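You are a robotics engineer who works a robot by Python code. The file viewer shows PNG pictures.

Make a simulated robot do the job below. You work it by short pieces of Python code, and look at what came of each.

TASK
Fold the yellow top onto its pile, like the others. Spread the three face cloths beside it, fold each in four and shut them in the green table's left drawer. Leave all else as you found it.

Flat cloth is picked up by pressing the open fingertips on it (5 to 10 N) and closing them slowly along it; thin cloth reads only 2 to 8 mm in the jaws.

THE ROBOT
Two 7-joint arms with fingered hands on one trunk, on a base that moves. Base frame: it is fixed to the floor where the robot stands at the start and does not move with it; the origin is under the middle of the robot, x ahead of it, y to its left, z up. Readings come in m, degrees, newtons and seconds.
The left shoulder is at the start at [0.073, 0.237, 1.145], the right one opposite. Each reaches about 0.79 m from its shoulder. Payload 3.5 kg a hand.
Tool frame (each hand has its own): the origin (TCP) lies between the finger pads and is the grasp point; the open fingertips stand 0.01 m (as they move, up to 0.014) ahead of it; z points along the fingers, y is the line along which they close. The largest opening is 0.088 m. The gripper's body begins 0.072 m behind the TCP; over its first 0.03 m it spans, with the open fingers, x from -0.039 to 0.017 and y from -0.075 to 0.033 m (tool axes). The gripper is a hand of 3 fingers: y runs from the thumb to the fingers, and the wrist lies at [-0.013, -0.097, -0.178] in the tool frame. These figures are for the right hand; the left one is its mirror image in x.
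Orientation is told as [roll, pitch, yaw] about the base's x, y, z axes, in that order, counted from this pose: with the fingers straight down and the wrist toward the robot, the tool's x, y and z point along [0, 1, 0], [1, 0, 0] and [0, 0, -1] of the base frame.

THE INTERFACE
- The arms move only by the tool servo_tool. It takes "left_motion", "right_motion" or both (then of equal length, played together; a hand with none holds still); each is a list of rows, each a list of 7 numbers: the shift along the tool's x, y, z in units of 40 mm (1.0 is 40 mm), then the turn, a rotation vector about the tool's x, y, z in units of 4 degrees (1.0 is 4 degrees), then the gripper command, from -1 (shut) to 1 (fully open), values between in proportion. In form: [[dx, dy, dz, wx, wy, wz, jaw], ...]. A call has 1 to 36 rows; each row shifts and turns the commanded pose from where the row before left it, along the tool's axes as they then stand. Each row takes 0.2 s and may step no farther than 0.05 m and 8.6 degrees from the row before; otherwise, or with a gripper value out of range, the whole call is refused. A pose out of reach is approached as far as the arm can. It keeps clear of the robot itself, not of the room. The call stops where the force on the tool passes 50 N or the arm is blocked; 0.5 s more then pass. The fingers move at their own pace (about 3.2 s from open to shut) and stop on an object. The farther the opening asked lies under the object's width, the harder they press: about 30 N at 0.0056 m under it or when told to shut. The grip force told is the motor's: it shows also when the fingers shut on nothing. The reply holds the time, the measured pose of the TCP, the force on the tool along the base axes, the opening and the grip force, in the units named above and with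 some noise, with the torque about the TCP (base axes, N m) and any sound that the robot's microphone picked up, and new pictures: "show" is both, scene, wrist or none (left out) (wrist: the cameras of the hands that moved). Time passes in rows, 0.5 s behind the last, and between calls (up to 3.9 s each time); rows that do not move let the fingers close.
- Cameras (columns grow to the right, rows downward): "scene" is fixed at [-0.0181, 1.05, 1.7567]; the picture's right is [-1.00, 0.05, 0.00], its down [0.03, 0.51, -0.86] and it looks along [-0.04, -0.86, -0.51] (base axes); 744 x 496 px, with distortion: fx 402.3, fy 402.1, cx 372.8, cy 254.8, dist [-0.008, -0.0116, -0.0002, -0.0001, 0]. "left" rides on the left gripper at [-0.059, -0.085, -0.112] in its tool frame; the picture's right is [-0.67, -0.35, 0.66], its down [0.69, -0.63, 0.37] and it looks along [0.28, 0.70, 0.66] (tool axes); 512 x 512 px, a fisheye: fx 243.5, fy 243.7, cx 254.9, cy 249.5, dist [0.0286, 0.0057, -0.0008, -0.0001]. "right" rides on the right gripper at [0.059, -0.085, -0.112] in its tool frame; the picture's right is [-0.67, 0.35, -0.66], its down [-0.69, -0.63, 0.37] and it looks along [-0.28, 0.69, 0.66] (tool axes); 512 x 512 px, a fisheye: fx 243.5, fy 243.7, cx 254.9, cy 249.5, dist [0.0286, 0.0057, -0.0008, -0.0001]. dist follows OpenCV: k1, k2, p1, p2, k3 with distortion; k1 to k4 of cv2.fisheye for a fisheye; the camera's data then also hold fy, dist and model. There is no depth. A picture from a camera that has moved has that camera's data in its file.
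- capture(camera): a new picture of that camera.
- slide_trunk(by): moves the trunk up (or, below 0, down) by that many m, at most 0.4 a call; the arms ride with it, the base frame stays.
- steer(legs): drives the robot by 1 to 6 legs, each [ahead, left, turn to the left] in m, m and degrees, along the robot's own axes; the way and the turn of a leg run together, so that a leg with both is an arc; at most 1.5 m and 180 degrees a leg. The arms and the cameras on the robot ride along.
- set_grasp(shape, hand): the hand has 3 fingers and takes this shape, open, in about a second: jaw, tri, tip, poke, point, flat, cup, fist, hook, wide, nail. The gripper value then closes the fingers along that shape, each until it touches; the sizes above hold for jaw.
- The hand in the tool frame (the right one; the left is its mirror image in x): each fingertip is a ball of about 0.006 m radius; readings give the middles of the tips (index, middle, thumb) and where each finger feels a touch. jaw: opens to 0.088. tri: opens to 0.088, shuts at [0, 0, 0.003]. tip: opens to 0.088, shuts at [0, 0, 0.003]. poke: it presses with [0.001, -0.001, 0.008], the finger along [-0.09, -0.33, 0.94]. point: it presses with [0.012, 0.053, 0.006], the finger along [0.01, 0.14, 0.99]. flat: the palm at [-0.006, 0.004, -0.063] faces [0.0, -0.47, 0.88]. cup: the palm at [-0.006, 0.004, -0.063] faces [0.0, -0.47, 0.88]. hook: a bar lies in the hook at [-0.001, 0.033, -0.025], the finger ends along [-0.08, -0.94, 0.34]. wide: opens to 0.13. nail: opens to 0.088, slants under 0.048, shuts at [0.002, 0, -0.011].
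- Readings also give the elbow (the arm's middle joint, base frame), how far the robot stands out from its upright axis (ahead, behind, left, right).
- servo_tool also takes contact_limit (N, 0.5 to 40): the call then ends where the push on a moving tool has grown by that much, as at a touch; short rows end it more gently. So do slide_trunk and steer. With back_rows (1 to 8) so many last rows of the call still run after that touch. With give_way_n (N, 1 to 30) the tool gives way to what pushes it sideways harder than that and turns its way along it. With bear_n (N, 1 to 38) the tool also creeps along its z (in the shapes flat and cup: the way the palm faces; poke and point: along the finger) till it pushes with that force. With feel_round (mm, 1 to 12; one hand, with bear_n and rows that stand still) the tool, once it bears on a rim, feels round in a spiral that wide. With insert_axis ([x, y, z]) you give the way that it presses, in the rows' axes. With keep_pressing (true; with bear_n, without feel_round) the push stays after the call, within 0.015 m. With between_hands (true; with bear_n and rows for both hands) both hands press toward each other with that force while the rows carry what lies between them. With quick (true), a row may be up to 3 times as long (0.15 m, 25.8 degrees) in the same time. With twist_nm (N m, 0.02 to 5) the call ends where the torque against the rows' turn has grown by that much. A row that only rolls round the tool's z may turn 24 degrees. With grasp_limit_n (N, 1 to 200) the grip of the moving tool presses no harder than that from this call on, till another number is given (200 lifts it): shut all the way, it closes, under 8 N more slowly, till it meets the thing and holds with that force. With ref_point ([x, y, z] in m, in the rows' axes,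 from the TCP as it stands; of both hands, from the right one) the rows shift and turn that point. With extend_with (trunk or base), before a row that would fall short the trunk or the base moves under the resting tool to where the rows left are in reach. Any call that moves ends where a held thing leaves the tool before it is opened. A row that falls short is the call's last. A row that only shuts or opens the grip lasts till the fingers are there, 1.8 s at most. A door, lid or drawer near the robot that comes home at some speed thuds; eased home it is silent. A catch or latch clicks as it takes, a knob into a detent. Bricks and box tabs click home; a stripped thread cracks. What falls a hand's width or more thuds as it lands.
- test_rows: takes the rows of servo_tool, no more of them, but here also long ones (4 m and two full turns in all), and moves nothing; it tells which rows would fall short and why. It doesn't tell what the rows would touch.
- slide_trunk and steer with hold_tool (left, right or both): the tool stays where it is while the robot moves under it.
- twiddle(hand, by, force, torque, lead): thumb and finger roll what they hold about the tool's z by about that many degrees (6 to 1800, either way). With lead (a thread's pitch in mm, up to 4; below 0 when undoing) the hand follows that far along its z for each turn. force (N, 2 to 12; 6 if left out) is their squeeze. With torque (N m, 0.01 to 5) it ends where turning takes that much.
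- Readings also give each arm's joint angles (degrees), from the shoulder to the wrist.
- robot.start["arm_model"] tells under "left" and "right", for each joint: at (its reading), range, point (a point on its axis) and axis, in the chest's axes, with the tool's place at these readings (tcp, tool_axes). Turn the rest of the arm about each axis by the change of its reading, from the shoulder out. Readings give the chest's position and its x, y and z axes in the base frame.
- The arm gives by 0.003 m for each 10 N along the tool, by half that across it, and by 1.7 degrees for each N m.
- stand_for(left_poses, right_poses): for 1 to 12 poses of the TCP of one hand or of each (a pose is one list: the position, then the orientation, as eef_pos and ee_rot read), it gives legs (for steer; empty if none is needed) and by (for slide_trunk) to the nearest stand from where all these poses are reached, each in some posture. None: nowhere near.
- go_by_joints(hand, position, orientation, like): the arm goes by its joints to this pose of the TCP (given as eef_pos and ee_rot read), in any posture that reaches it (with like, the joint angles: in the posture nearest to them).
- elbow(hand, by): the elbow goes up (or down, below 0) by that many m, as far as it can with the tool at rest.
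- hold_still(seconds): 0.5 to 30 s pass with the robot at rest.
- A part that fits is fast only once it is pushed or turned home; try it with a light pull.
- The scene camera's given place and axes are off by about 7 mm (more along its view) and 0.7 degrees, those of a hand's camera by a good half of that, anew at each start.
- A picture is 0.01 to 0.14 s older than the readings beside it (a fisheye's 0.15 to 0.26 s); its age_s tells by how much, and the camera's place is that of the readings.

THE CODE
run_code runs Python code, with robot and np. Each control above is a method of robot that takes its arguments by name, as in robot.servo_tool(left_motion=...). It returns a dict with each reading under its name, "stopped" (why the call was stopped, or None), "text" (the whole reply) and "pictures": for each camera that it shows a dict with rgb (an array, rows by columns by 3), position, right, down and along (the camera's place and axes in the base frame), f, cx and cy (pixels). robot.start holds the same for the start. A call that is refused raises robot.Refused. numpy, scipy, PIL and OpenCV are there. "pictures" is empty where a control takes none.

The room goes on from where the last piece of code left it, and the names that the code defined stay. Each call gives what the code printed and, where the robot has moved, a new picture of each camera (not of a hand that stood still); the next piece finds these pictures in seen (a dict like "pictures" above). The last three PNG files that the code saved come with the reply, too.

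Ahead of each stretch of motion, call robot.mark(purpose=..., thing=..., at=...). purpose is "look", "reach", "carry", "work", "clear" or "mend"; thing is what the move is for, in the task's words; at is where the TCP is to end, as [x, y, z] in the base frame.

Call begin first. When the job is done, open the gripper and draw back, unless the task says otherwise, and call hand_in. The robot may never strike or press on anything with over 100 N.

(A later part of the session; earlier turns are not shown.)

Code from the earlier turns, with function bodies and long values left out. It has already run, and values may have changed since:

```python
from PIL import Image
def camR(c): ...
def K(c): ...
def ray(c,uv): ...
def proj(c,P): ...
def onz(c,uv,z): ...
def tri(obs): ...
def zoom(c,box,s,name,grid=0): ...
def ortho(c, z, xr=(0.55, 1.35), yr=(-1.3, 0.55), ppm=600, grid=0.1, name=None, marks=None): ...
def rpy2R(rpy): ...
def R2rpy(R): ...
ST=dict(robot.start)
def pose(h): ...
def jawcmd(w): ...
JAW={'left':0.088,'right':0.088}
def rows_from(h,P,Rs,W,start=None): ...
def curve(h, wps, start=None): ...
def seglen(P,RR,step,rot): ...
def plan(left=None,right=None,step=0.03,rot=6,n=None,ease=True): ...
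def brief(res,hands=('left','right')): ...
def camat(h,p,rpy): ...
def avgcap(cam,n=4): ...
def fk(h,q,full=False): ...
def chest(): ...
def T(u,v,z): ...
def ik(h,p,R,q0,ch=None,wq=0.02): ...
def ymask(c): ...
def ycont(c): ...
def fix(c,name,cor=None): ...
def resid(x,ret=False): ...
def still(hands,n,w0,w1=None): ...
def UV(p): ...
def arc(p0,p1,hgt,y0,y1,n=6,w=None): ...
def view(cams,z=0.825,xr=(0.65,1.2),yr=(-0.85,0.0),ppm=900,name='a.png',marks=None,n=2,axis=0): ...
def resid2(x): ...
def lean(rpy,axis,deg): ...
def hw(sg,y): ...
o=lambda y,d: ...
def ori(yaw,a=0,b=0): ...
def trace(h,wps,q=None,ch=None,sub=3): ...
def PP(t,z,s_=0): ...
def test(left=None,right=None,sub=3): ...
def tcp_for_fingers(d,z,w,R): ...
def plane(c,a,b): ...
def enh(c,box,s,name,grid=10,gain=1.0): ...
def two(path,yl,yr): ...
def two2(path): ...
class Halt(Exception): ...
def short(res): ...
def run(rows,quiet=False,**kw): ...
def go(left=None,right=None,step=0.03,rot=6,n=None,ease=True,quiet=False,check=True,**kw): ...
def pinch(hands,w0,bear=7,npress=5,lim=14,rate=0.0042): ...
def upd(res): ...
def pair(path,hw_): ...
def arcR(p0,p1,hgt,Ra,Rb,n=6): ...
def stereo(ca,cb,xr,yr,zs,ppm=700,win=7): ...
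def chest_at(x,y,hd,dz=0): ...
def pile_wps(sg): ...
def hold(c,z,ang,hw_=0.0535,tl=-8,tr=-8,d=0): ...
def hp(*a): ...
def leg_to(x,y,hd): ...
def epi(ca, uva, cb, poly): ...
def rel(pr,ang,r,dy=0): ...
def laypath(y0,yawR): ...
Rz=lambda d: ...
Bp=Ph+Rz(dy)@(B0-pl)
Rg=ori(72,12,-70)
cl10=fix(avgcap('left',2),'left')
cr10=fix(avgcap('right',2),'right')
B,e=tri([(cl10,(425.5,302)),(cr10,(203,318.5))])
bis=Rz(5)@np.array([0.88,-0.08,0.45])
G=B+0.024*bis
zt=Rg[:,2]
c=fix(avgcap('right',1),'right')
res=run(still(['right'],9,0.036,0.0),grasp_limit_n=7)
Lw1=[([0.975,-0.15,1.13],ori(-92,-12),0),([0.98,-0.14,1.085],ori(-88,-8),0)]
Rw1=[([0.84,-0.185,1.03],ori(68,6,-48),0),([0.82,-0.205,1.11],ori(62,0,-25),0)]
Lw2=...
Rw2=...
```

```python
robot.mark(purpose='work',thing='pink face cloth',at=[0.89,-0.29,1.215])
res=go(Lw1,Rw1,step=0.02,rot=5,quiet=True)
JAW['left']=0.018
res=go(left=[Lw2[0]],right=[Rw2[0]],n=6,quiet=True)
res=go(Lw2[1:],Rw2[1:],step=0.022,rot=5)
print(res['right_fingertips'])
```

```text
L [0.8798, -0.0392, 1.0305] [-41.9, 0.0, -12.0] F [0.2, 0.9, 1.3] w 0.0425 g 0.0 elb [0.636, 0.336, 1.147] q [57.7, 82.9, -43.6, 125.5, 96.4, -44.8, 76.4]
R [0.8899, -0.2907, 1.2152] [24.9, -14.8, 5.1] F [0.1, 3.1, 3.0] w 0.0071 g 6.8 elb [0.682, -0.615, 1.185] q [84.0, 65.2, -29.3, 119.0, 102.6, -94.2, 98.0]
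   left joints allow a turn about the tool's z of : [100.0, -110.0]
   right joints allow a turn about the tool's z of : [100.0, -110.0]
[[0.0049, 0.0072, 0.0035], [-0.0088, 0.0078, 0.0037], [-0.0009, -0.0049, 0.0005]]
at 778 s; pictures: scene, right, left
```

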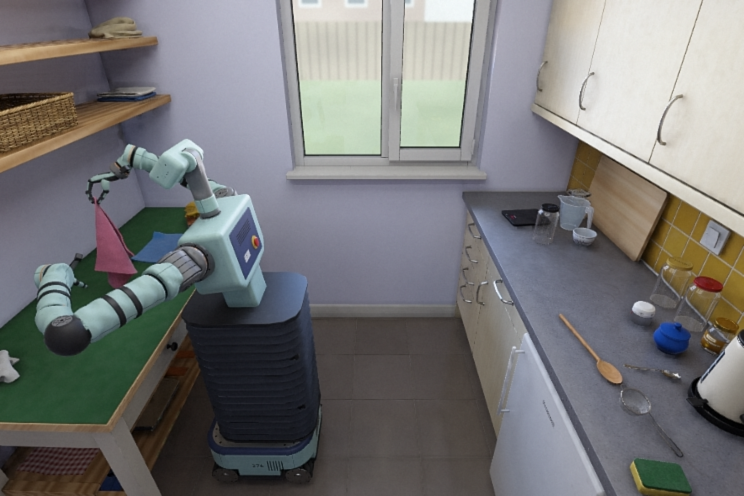

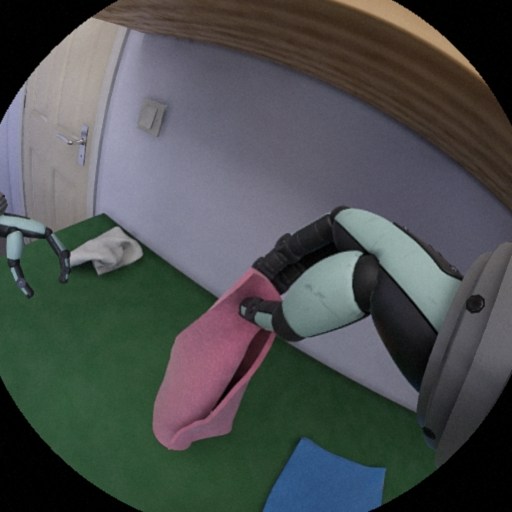

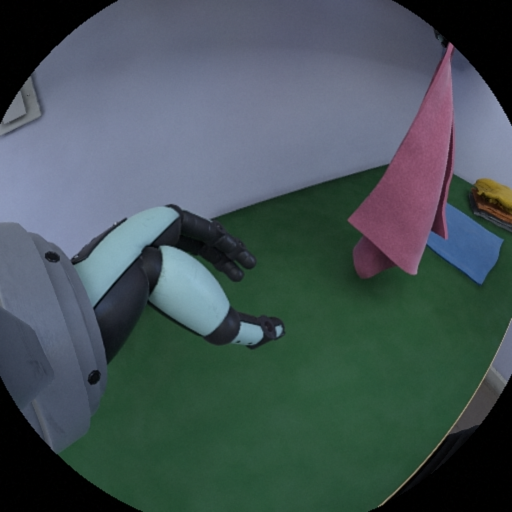

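```python
cl11=fix(avgcap('left',2),'left'); cr11=fix(avgcap('right',2),'right'); cs11=fix(avgcap('scene',2),'scene')
Image.fromarray(cl11['rgb']).resize((1024,1024),Image.BICUBIC).save('a.png'); Image.fromarray(cr11['rgb']).resize((1024,1024),Image.BICUBIC).save('b.png'); enh(cs11,(40,180,170,310),7,'c.png',grid=10,gain=0.9);
```

```text
at 781 s; pictures: a.png, b.png, c.png
```

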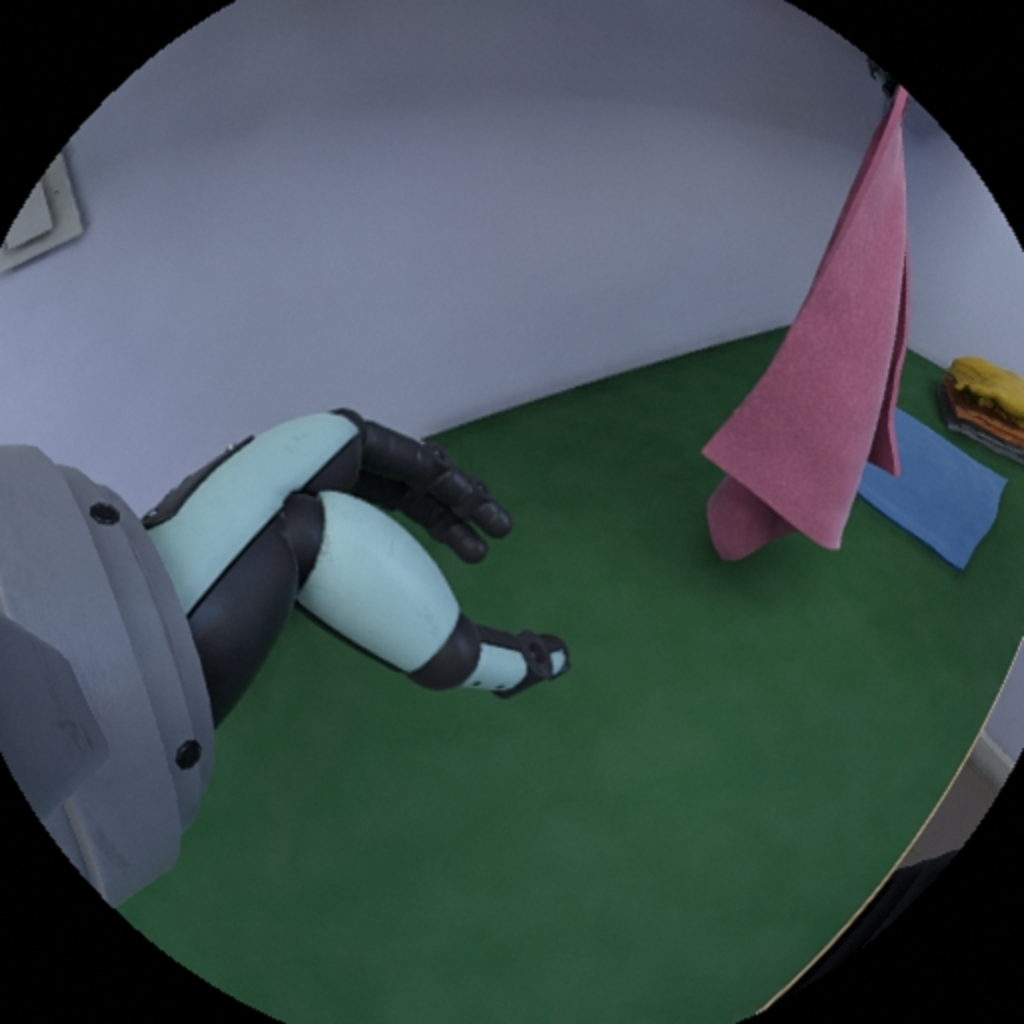

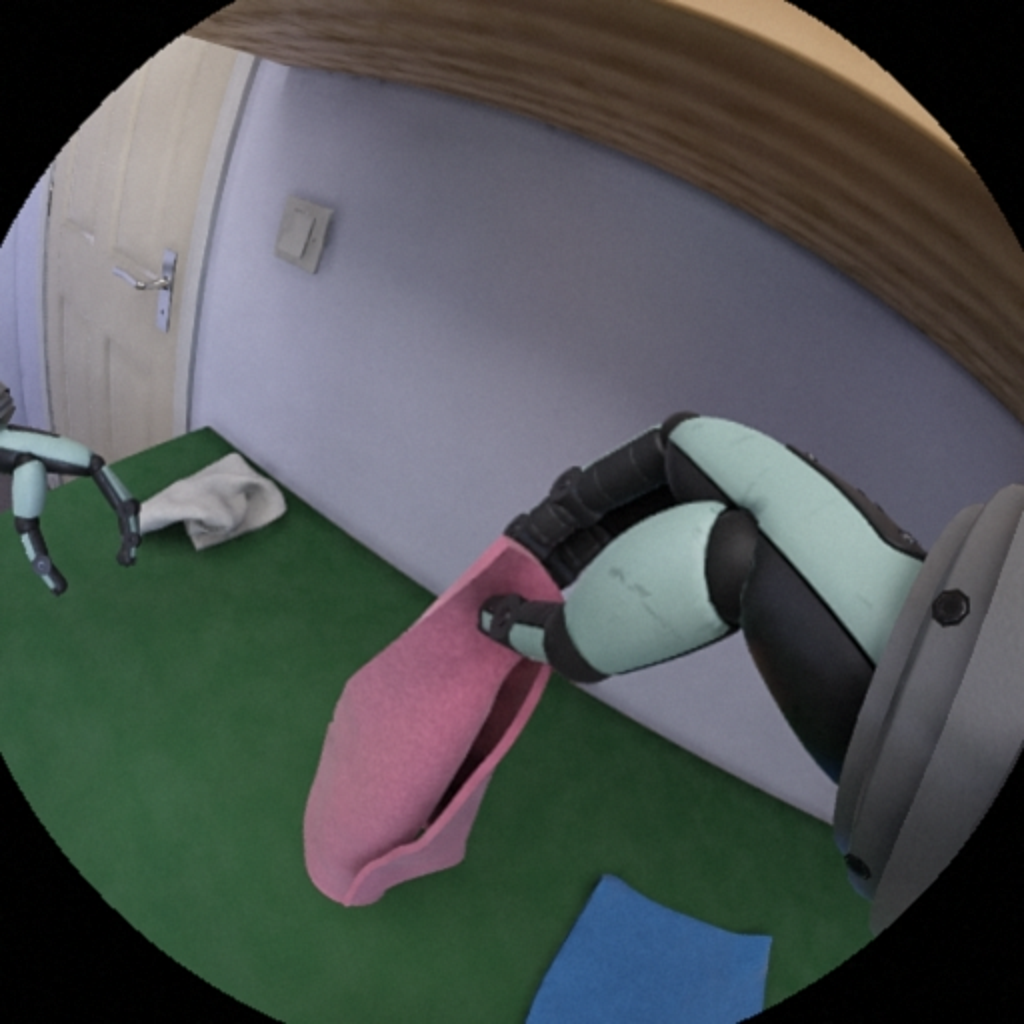

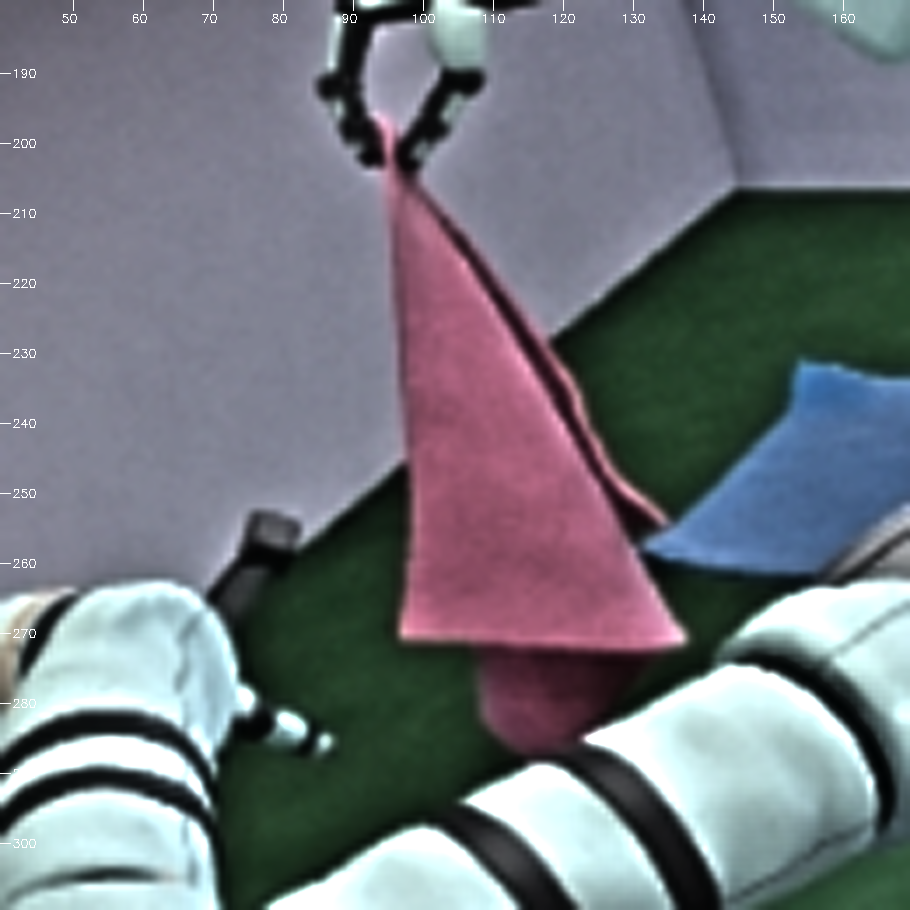

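```python
enh(cl11,(335,150,460,290),7,'a.png',grid=10,gain=1.1)
print('C',tri([(cl11,(351.5,226)),(cs11,(96.5,271))]), tri([(cl11,(351.5,226)),(cr11,(173,343))]))
print('fold',tri([(cl11,(419,273)),(cs11,(137.5,271))]))
eCB=[(173,343),(200,318),(225,294),(250,268)]
for uv in [(362,214),(380,190),(397,162)]: print('CB',epi(cl11,uv,cr11,eCB))
eCD=[(96.5,271),(115,272),(137.5,271)]
for uv in [(365,236),(380,248),(397,262)]: print('CD',epi(cl11,uv,cs11,eCD))
```

```text
C (array([ 0.9373, -0.2272,  0.9662]), array([0.0012, 0.0012])) (array([ 0.9493, -0.2258,  0.9749]), array([0.0153, 0.0153]))
fold (array([ 0.8379, -0.3012,  0.9126]), array([0.001, 0.001]))
CB (array([ 0.9391, -0.2299,  0.997 ]), array([0.0134, 0.0134]), array([173., 343.]))
CB (array([ 0.9232, -0.2366,  1.0344]), array([0.0091, 0.0091]), array([173., 343.]))
CB (array([ 0.9091, -0.2426,  1.0708]), array([0.0036, 0.0036]), array([173., 343.]))
CD (array([ 0.9252, -0.2536,  0.9452]), array([0.0001, 0.0001]), array([105.75, 271.5 ]))
CD (array([ 0.8992, -0.2603,  0.9379]), array([0.0001, 0.0001]), array([114.2292, 271.9583]))
CD (array([ 0.8641, -0.2493,  0.945 ]), array([0., 0.]), array([121.5625, 271.7083]))
at 781 s; pictures: a.png
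```

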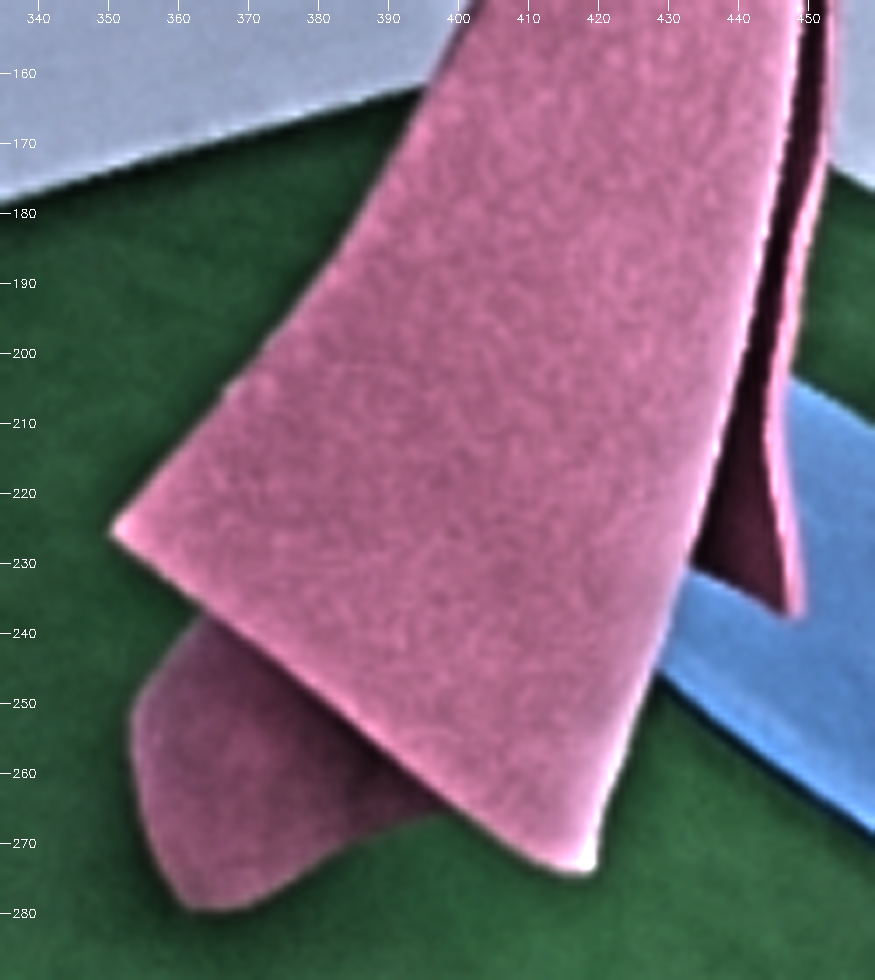

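```python
pr,Rr=pose('right'); C0=np.array([0.9373,-0.2272,0.9662]); dy=22
Ph=np.array([0.89,-0.29,1.215]); Cp=Ph+Rz(dy)@(C0-pr)
Rg=ori(-30,0,-58); zt=Rg[:,2]; print(Cp,zt)
Lw=[([0.92,-0.10,1.02],ori(-22,0,-52),0.04),(Cp-0.06*zt,Rg,0.04)]
Rw=[(Ph,ori(16,-15,25),0),(Ph,ori(27,-15,25),0)]
trace('left',Lw+[(Cp+0.02*zt,Rg,0.04)]); trace('right',Rw)
robot.mark(purpose='reach',thing='pink face cloth',at=Cp.round(3).tolist())
res=go(Lw,Rw,step=0.018,rot=4)
```

```text
[ 0.9102 -0.2134  0.966 ] [-0.424  -0.7344 -0.5299]
[ 0.92 -0.1   1.02] [ 55.  60. -38. 107. 109. -52.  57.] err 0.0 elb [0.69 0.28 1.06] wr [0.89 0.07 1.12] cam [ 0.86 -0.02  1.14]
[ 0.936 -0.169  0.998] [ 53.  37. -28.  92. 110. -67.  50.] err 0.0 elb [0.72 0.19 0.99] wr [0.93 0.02 1.08] cam [ 0.89 -0.07  1.11]
[ 0.902 -0.228  0.955] [ 48.  27. -30.  96.  95. -64.  55.] err 0.0 elb [0.71 0.15 0.95] wr [ 0.9  -0.04  1.04] cam [ 0.86 -0.13  1.06]
[ 0.89  -0.29   1.215] [ 85.  70. -34. 114. 108. -79.  78.] err 0.0 elb [ 0.67 -0.63  1.2 ] wr [ 0.79 -0.41  1.34] cam [ 0.78 -0.32  1.32]
[ 0.89  -0.29   1.215] [ 81.  67. -30. 109. 118. -79.  62.] err 0.0 elb [ 0.67 -0.62  1.18] wr [ 0.81 -0.43  1.34] cam [ 0.79 -0.34  1.32]
L [0.9354, -0.1694, 0.9981] [-57.7, 0.1, -30.0] F [-0.6, 2.2, 2.3] w 0.0408 g 0.0 elb [0.732, 0.224, 1.047] q [61.9, 48.6, -45.6, 94.0, 118.8, -49.8, 43.4]
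R [0.8892, -0.2903, 1.2148] [25.4, -15.2, 26.9] F [0.2, 2.4, 4.0] w 0.0071 g 7.2 elb [0.689, -0.61, 1.151] q [77.1, 60.6, -20.8, 109.3, 116.1, -88.2, 66.3]
   left joints allow a turn about the tool's z of : [90.0, -110.0]
   right joints allow a turn about the tool's z of : [110.0, -80.0]
at 783 s; pictures: scene, right, left
```

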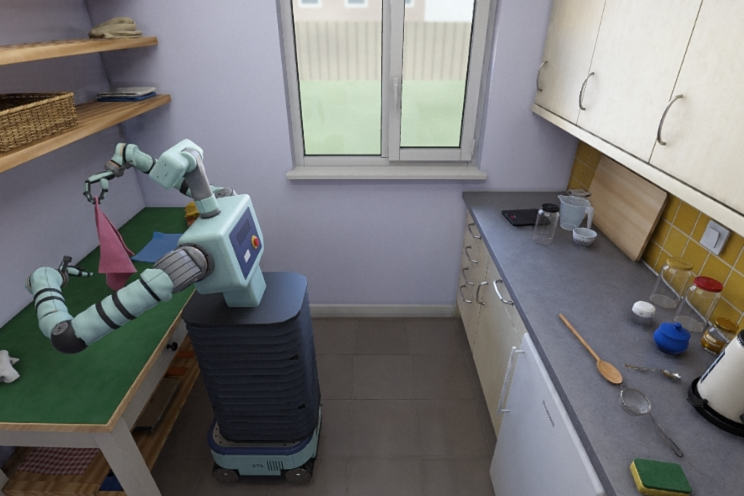

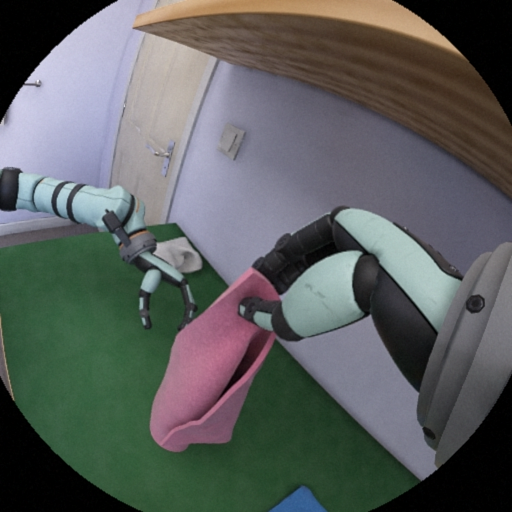

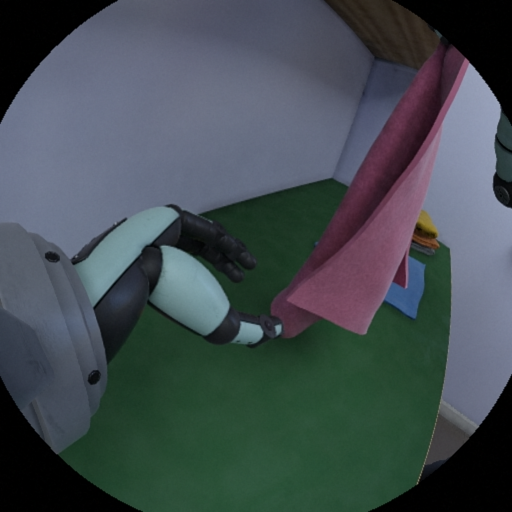

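```python
cl12=fix(avgcap('left',2),'left'); cr12=fix(avgcap('right',2),'right'); cs12=fix(avgcap('scene',2),'scene')
enh(cl12,(220,200,400,380),5,'a.png',grid=10,gain=1.2); enh(cr12,(100,260,300,470),5,'b.png',grid=10,gain=1.0); enh(cs12,(70,190,160,300),8,'c.png',grid=10,gain=0.9)
print([proj(c,np.array([Cp])) for c in (cl12,cr12,cs12)])
```

```text
[array([[300.0902, 307.5927]]), array([[164.9785, 361.5031]]), array([[102.2477, 272.624 ]])]
at 783 s; pictures: a.png, b.png, c.png
```

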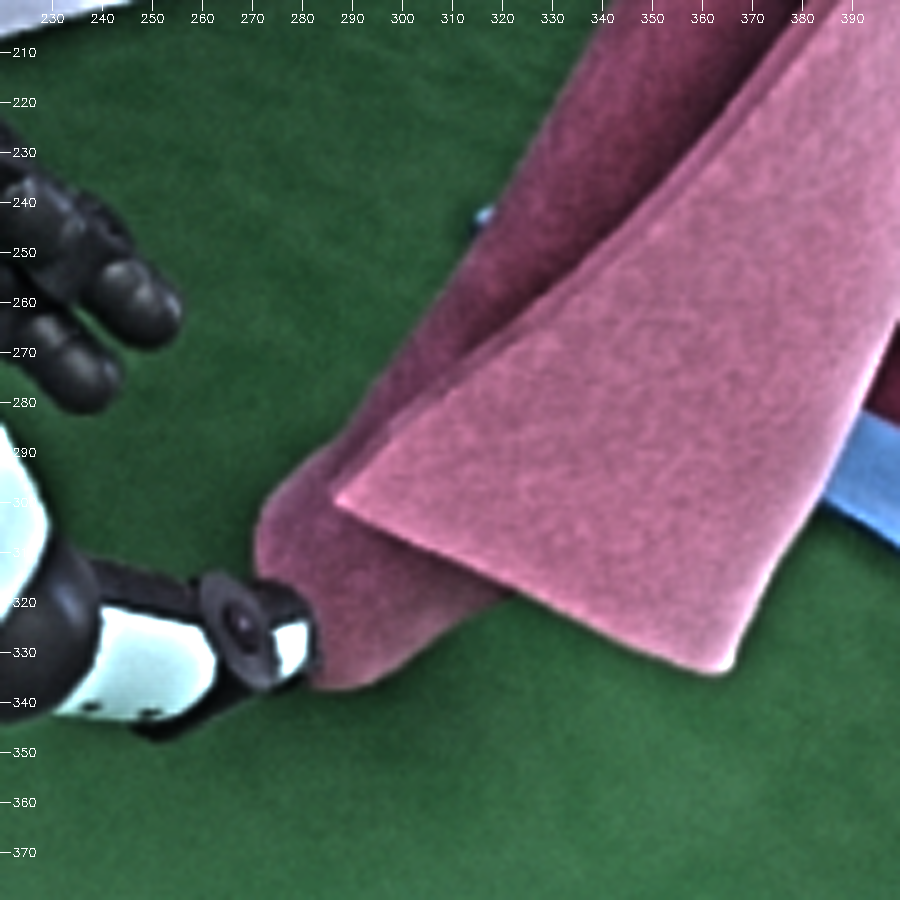

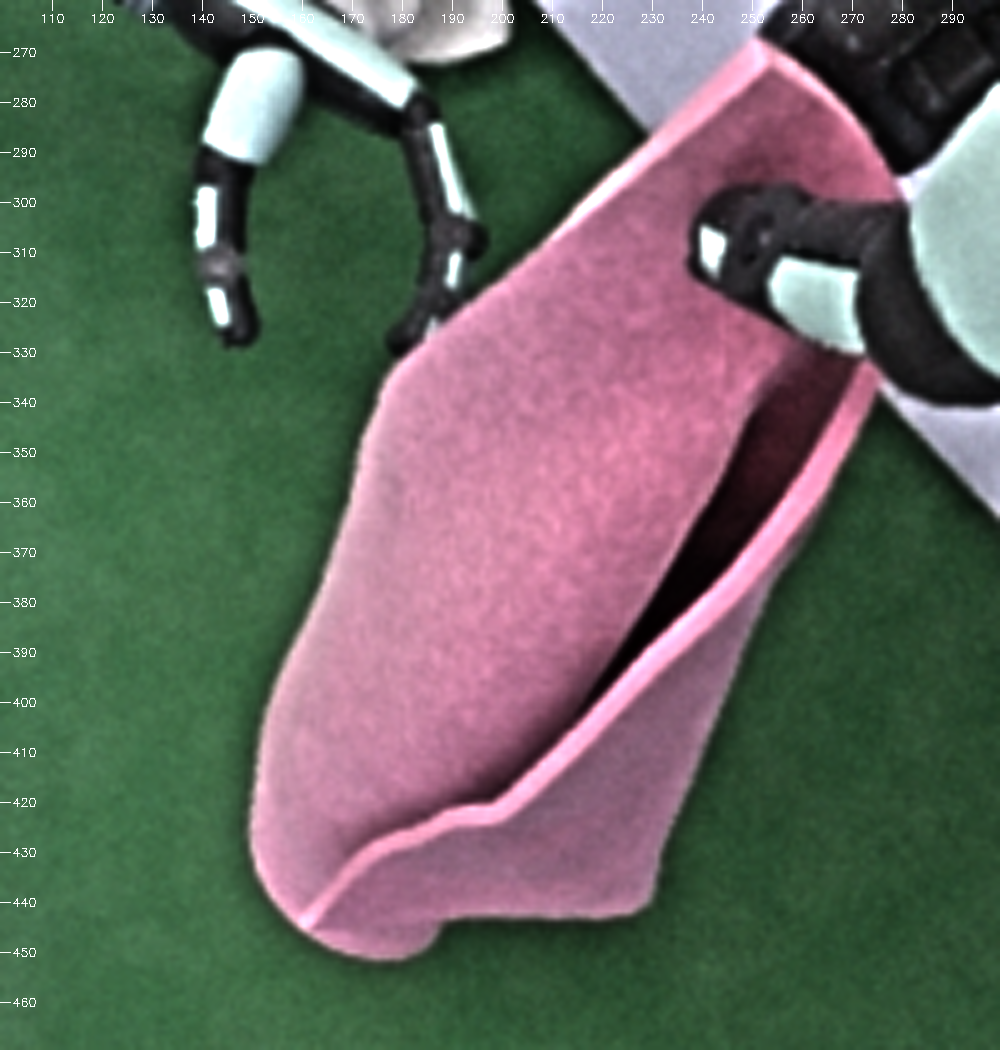

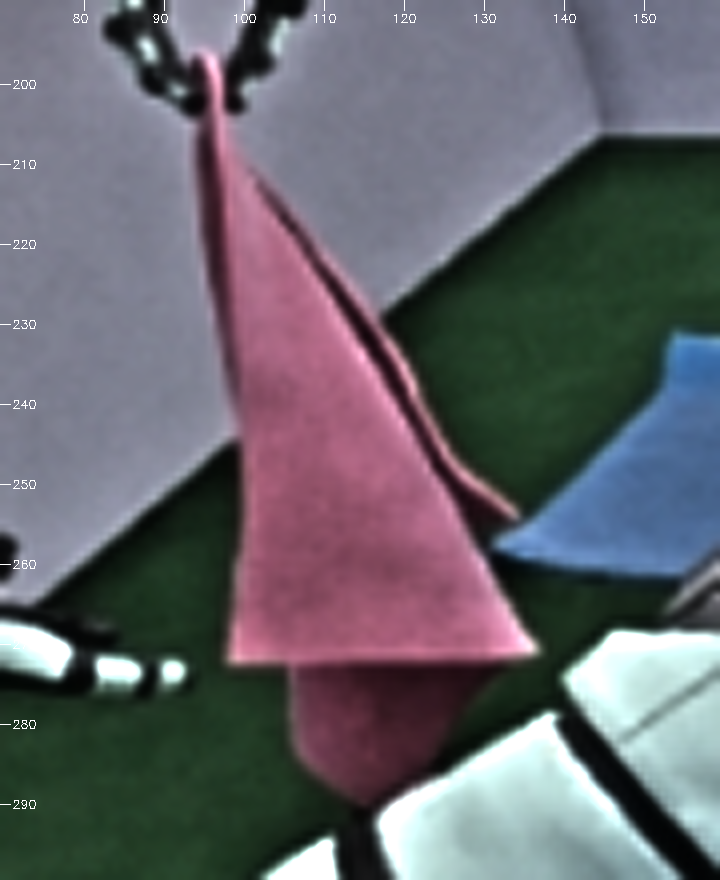

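```python
C,e=tri([(cl12,(286,298.5)),(cs12,(98,272.5))]); print('C',C,e,np.linalg.norm(C-pose('right')[0]))
print('fold',tri([(cl12,(365,333)),(cs12,(137,271))]))
eCD=[(98,272.5),(115,272.3),(137,271.5)]
for uv in [(300,306),(320,318),(345,329)]: print('CD',epi(cl12,uv,cs12,eCD))
eCB=[(98,272.5),(99,262),(99.7,250),(99.5,240),(98,225)]
for uv in [(298,285),(312,274),(330,259),(350,238)]: print('CB',epi(cl12,uv,cs12,eCB))
p,R=pose('left'); print((C-p)@R)
```

```text
C [ 0.9238 -0.2109  0.9681] [0.0005 0.0005] 0.2614242254159778
fold (array([ 0.8377, -0.2961,  0.9139]), array([0.0028, 0.0028]))
CD (array([ 0.9112, -0.2152,  0.9656]), array([0., 0.]), array([102.25, 272.45]))
CD (array([ 0.8916, -0.2233,  0.9599]), array([0.0001, 0.0001]), array([109.3333, 272.3667]))
CD (array([ 0.8665, -0.2414,  0.9486]), array([0.0002, 0.0002]), array([119.5833, 272.1333]))
CB (array([ 0.9218, -0.2186,  0.9808]), array([0.0001, 0.0001]), array([ 98.375 , 268.5625]))
CB (array([ 0.9158, -0.2204,  0.9967]), array([0.0004, 0.0004]), array([ 98.75 , 264.625]))
CB (array([ 0.9089, -0.2226,  1.0164]), array([0., 0.]), array([ 99.1458, 259.5   ]))
CB (array([ 0.9035, -0.2277,  1.0367]), array([0.0004, 0.0004]), array([ 99.4667, 254.    ]))
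[0.003  0.0107 0.0513]
at 783 s; pictures: none, as the robot has not moved
```

```python
G=C+0.023*np.array([-0.79,-0.40,0.46]); Rg=ori(-50,4,-52); zt=Rg[:,2]
robot.mark(purpose='reach',thing='pink face cloth',at=G.round(3).tolist())
res=go(left=[(G-0.04*zt,Rg,0.04),(G-0.003*zt,Rg,0.038)],step=0.015,rot=5)
c=fix(avgcap('left',1),'left'); enh(c,(170,210,370,400),5,'a.png',grid=20,gain=1.2);
```

```text
L [0.9079, -0.2198, 0.9805] [-52.4, 3.8, -49.9] F [0.8, 3.0, 1.5] w 0.0381 g 0.1 elb [0.766, 0.155, 1.052] q [70.1, 36.3, -49.1, 80.0, 131.4, -70.1, 33.5]
   left joints allow a turn about the tool's z of : [70.0, -110.0]
at 786 s; pictures: scene, left, a.png
```

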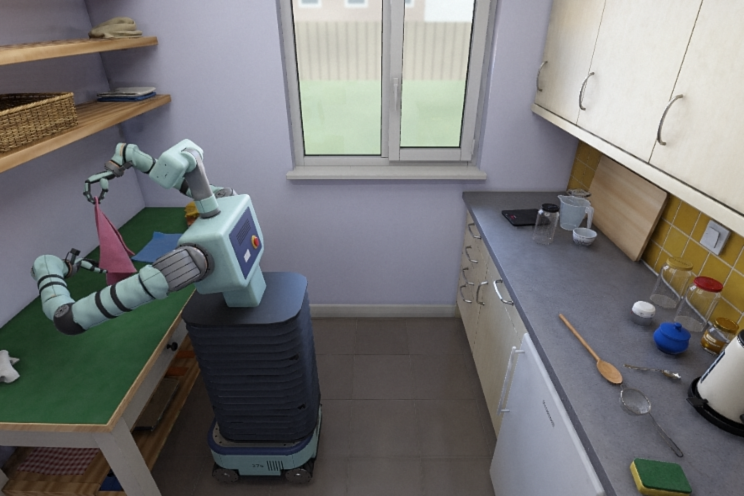

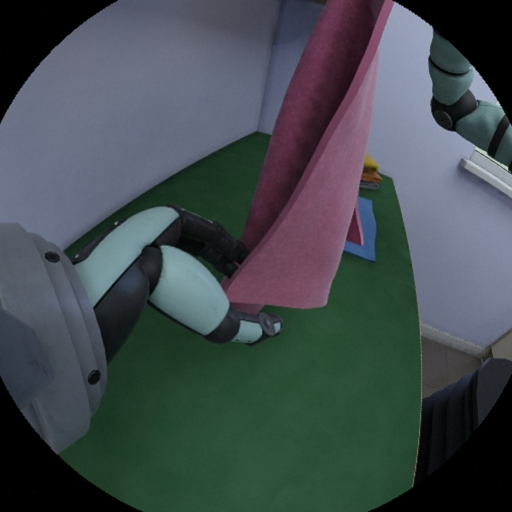

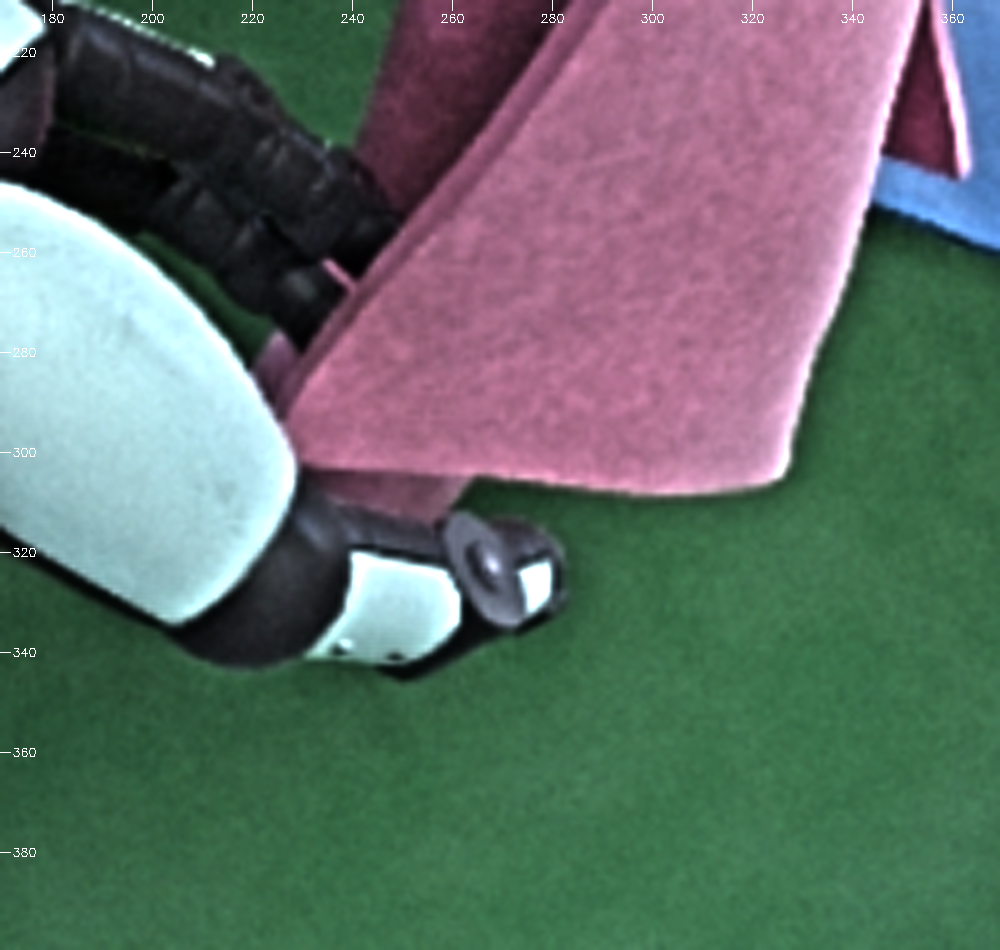

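```python
C2,e=tri([(cl12,(286,298.5)),(c,(221,301))]); print(C2,e)
p,R=pose('left'); print((C2-p)@R, proj(c,np.array([p+R@np.array([0,0,0.003])])))
res=go(left=[(p+[-0.001,0,0.006],None,0.026),(p+[-0.001,0,0.0065],None,0.0)],n=10,grasp_limit_n=7,check=False); JAW['left']=0.0
print(res['left_fingertips'])
```

```text
[ 0.9252 -0.2108  0.9677] [0.0011 0.0011]
[ 0.0215  0.0051 -0.0075] [[255.9525 291.7095]]
L [0.9066, -0.2195, 0.9868] [-52.5, 3.8, -49.9] F [-0.2, 1.5, 0.7] w 0.0075 g 7.2 elb [0.767, 0.157, 1.055] q [70.6, 36.8, -49.0, 80.7, 131.6, -70.2, 34.3]
   left_mean force : [-0.07, 1.75, 0.8]
   right_mean force : [1.24, 1.84, 4.25]
   left joints allow a turn about the tool's z of : [70.0, -110.0]
[[-0.0059, 0.0066, 0.0031], [0.0097, 0.0089, 0.0026], [-0.0006, -0.0086, 0.0013]]
at 790 s; pictures: scene, left
```

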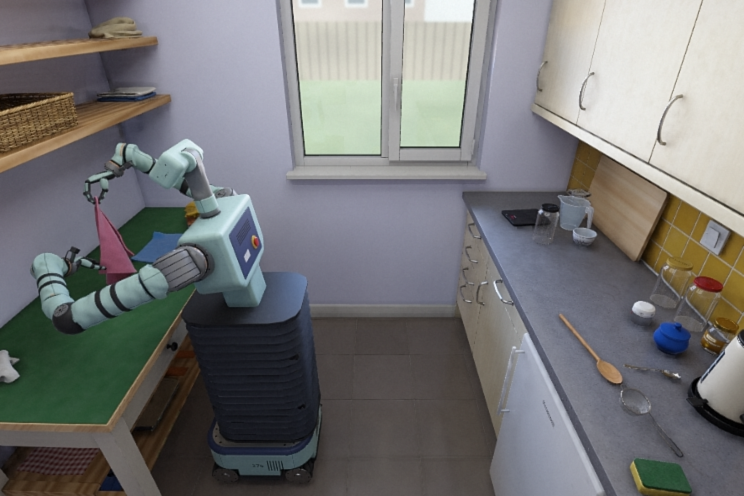

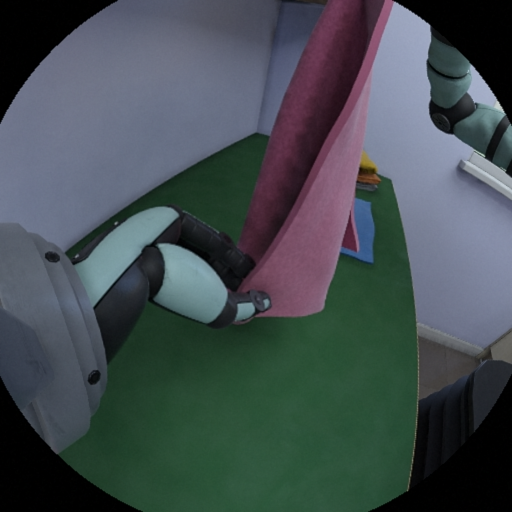

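```python
def rely(pr,ang,r,dx=0): return np.array(pr)+[dx,r*np.sin(np.radians(ang)),-r*np.cos(np.radians(ang))]
R1,R2,R3=[0.92,-0.32,1.21],[0.97,-0.365,1.18],[1.02,-0.40,1.135]
Lw=[(rely(R1,40,0.237,0.012),ori(-36,0,-36),0),(rely(R2,65,0.238,0.005),ori(-20,-6,-16),0),(rely(R3,90,0.24,0.01),ori(-6,-10,2),0)]
Rw=[(R1,ori(18,-16,28),0),(R2,ori(8,-16,32),0),(R3,ori(0,-14,35),0)]
trace('left',Lw); trace('right',Rw)
robot.mark(purpose='work',thing='pink face cloth',at=R3)
res=go(Lw,Rw,step=0.02,rot=4.5)
for h in ('left','right'): print(res[h+'_fingertips'])
```

```text
[ 0.932 -0.168  1.028] [ 67.  42. -36.  95. 107. -78.  56.] err 0.0 elb [0.76 0.19 1.06] wr [ 0.92 -0.02  1.16] cam [ 0.87 -0.1   1.15]
[ 0.975 -0.149  1.079] [ 83.  49. -48. 100.  90. -83.  79.] err 0.0 elb [0.77 0.19 1.14] wr [ 0.89 -0.05  1.24] cam [ 0.87 -0.14  1.19]
[ 1.03  -0.16   1.135] [106.  40. -67.  83.  89. -98.  93.] err 0.0 elb [0.79 0.11 1.23] wr [ 0.9  -0.14  1.29] cam [ 0.92 -0.21  1.23]
[ 0.92 -0.32  1.21] [ 75.  65. -24. 107. 111. -81.  66.] err 0.0 elb [ 0.67 -0.63  1.15] wr [ 0.82 -0.45  1.33] cam [ 0.81 -0.36  1.31]
[ 0.97  -0.365  1.18 ] [ 69.  65. -23. 101. 103. -75.  64.] err 0.0 elb [ 0.67 -0.63  1.13] wr [ 0.85 -0.49  1.29] cam [ 0.86 -0.39  1.28]
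[ 1.02  -0.4    1.135] [ 64.  60. -22.  92.  96. -71.  61.] err 0.0 elb [ 0.67 -0.62  1.1 ] wr [ 0.89 -0.51  1.25] cam [ 0.91 -0.42  1.24]
L [1.0296, -0.1602, 1.1351] [2.3, -10.1, -6.2] F [-3.5, 1.5, 0.6] w 0.0058 g 6.7 elb [0.78, 0.116, 1.243] q [108.3, 41.2, -69.8, 84.1, 90.1, -95.9, 93.3]
R [1.0203, -0.3996, 1.1365] [34.7, -14.2, -0.2] F [0.6, 4.2, 3.6] w 0.0071 g 7.5 elb [0.673, -0.619, 1.093] q [63.3, 58.1, -18.1, 93.2, 94.9, -75.5, 62.5]
   left joints allow a turn about the tool's z of : [100.0, -80.0]
   right joints allow a turn about the tool's z of : [110.0, -100.0]
[[-0.0049, 0.0082, 0.0035], [0.0099, 0.008, 0.0033], [0.0012, -0.0061, 0.0005]]
[[0.0044, 0.0077, 0.0015], [-0.0088, 0.0078, 0.0037], [0.0003, -0.0046, 0.0006]]
at 795 s; pictures: scene, right, left
```

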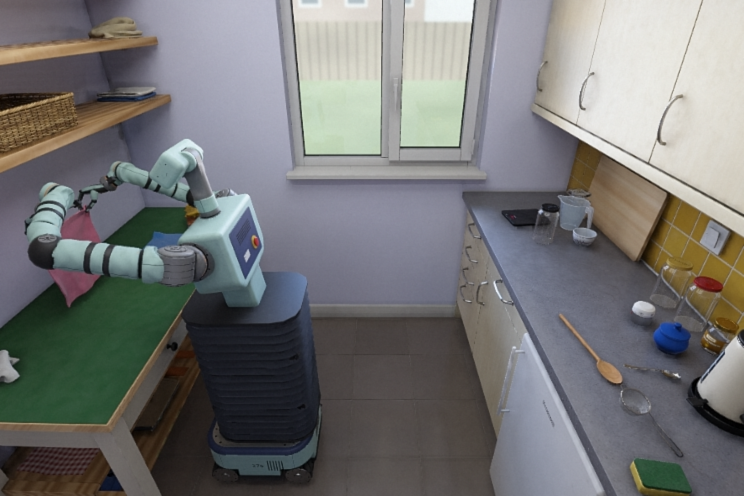

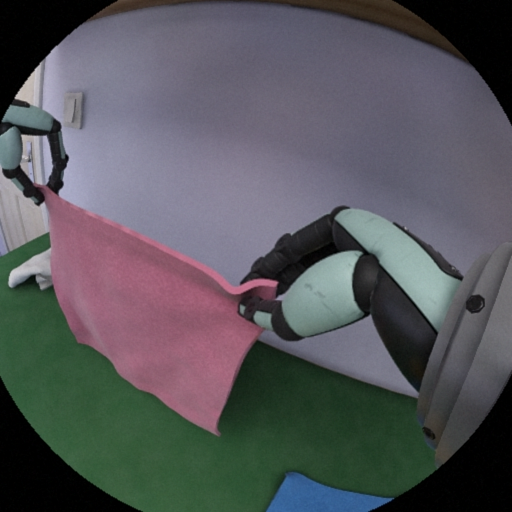

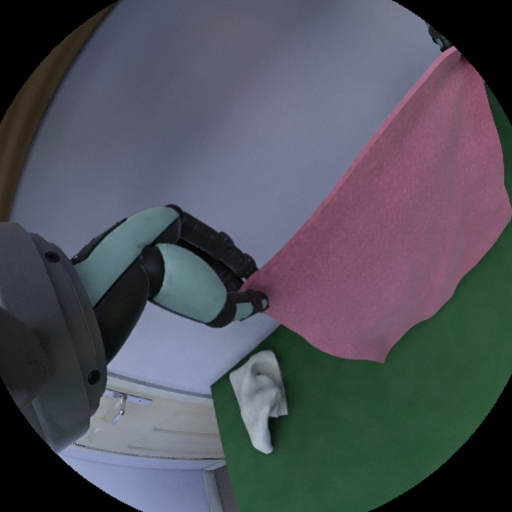

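```python
zs=[1.112,1.085,1.058,1.01,0.945,0.885,0.843]; xs=[1.045,1.04,0.97,0.88,0.815,0.78,0.762]
Lw=[([x+0.011,-0.158,z],ori(-6,a,0),0) for x,z,a in zip(xs,zs,[-10,-10,-12,-14,-14,-12,-10])]
Rw=[([x,-0.397,z],ori(0,a,b),0) for x,z,a,b in zip(xs,zs,[-12,-12,-12,-12,-10,-8,-6],[35,35,34,32,30,27,25])]
robot.mark(purpose='work',thing='pink face cloth',at=[0.762,-0.397,0.843])
res=go(Lw,Rw,step=0.022)
```

```text
L [0.7729, -0.1582, 0.8436] [-0.1, -10.0, -5.9] F [-1.6, 0.3, 2.3] w 0.0058 g 7.6 elb [0.783, 0.112, 1.072] q [81.0, 31.1, -96.5, 132.2, 66.4, -128.1, 164.0]
R [0.7618, -0.3972, 0.8429] [25.3, -5.8, 0.2] F [0.8, 2.6, 3.6] w 0.0071 g 6.6 elb [0.416, -0.651, 0.964] q [-5.2, 56.1, -10.7, 138.7, 53.1, -60.1, 67.0]
   left joints allow a turn about the tool's z of : [190.0, -10.0]
   right joints allow a turn about the tool's z of : [60.0, -30.0]
at 801 s; pictures: scene, right, left
```

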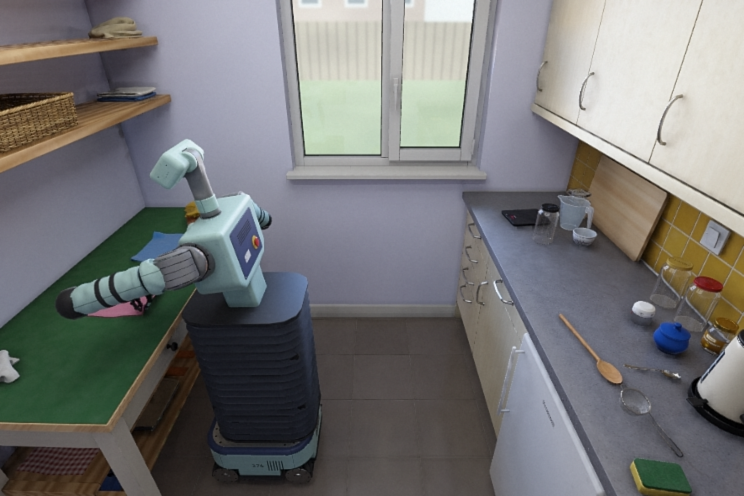

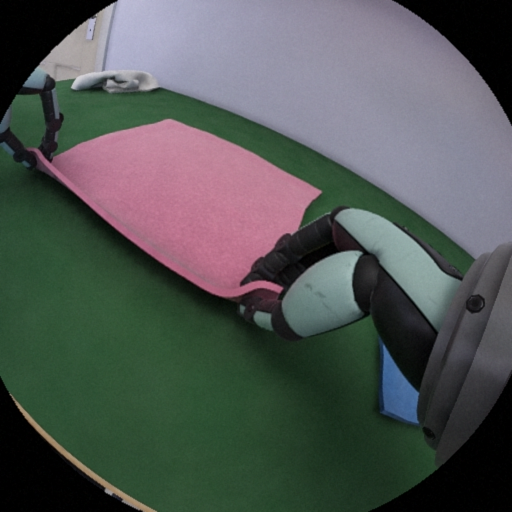

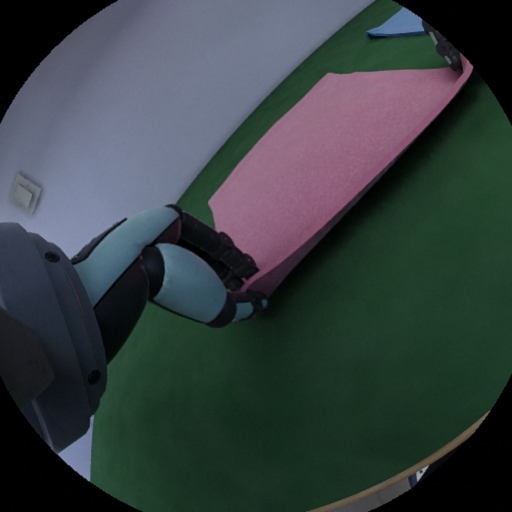

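```python
pl,Rl=pose('left'); pr,Rr=pose('right')
robot.mark(purpose='clear',thing='pink face cloth',at=[0.95,0.08,1.0])
res=go(left=[(pl+[-0.003,0,0.001],None,0.022),(pl+[-0.008,0,0.006],None,0.042),(pl+[0.0,0.005,0.05],ori(-12,-8),0.05),([0.90,0.06,1.0],ori(-35,-3,0),0.06)],
       right=[(pr+[-0.003,0,0.001],None,0.022),(pr+[-0.006,0,0.006],None,0.042),(pr+[0.015,0,0.05],ori(6,-5,20),0.05),([0.93,-0.31,1.0],ori(38,-3),0.06)],n=19)
cs=view(['left','right','scene'],z=0.826,xr=(0.66,1.12),yr=(-0.52,-0.06),ppm=1000,axis=1)
```

```text
L [0.9003, 0.0595, 0.9993] [0.1, -3.1, -35.1] F [-1.8, 0.6, 1.4] w 0.0595 g 0.0 elb [0.62, 0.338, 1.207] q [77.9, 92.1, -67.3, 123.3, 96.2, -52.2, 38.5]
R [0.9295, -0.3103, 0.9999] [-0.1, -2.9, 37.9] F [0.3, 0.3, 1.3] w 0.0602 g 0.1 elb [0.687, -0.595, 1.064] q [62.3, 52.0, -34.0, 110.1, 92.5, -90.8, 46.0]
   left joints allow a turn about the tool's z of : [90.0, -90.0]
   right joints allow a turn about the tool's z of : [90.0, -100.0]
at 806 s; pictures: scene, right, left, a.png
```

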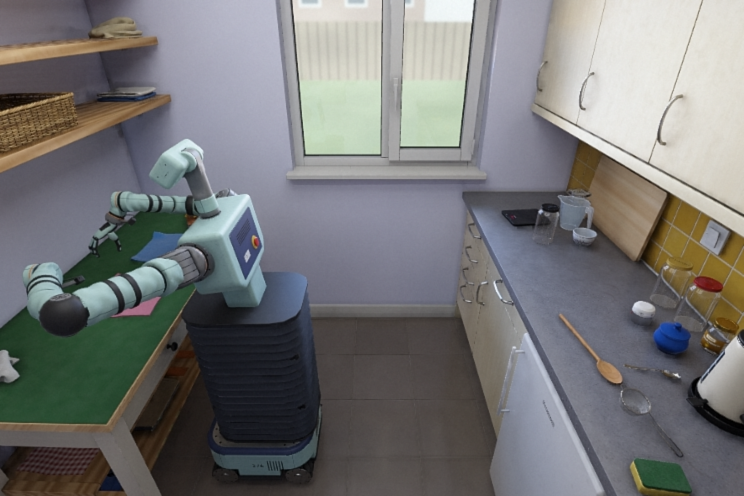

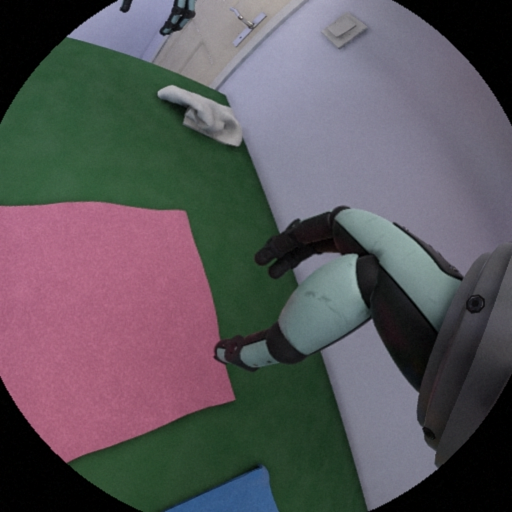

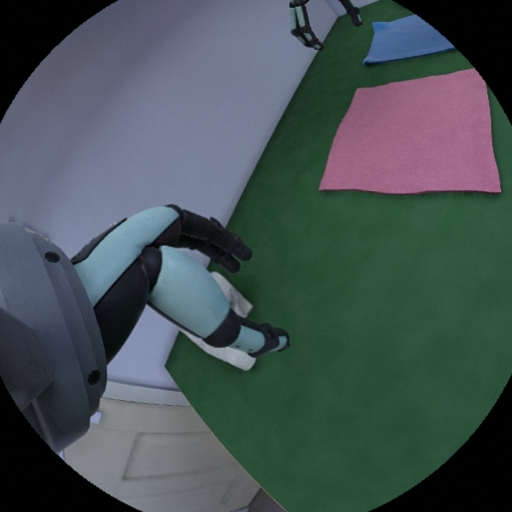

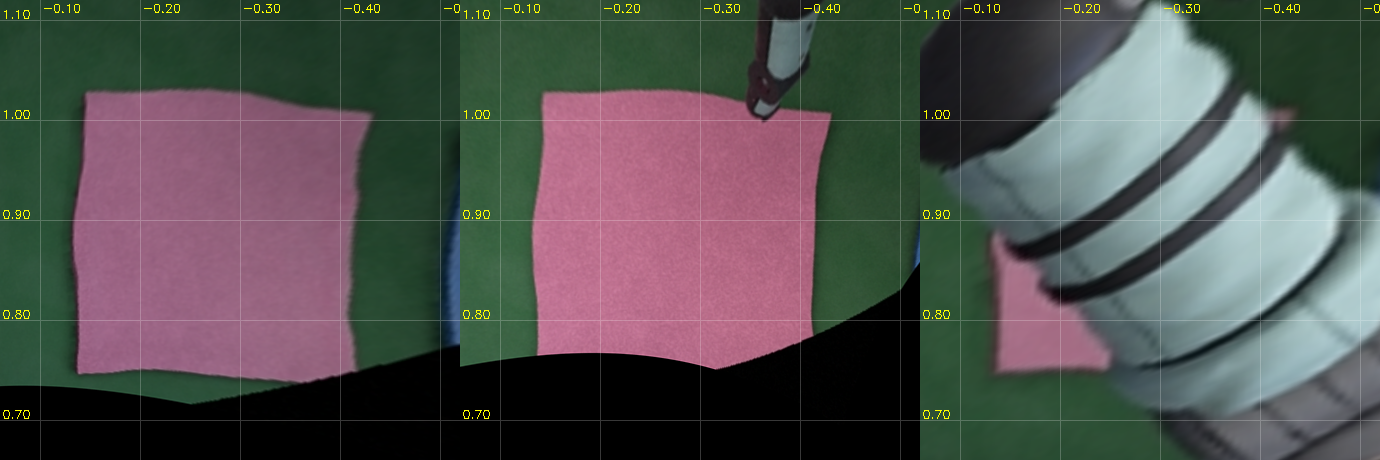

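```python
print(ST['robot x, y, heading'], JAW)
for h in ['left','right']:
    p,R=pose(h); print(h,p.round(3),np.round(R2rpy(R),1))
c=avgcap('left',1); print(np.round(c['position'],3), np.round(cs['left']['position'],3))
cPinkL,cPinkR=cs['left'],cs['right']
```

```text
[0.4062, -0.1635, -2.5] {'left': 0.060000000000000005, 'right': 0.060000000000000005}
left [0.9   0.06  0.999] [  0.1  -3.1 -35.1]
right [ 0.93 -0.31  1.  ] [-0.1 -2.9 37.9]
[0.792 0.063 1.107] [0.781 0.065 1.109]
at 806 s; pictures: none, as the robot has not moved
```

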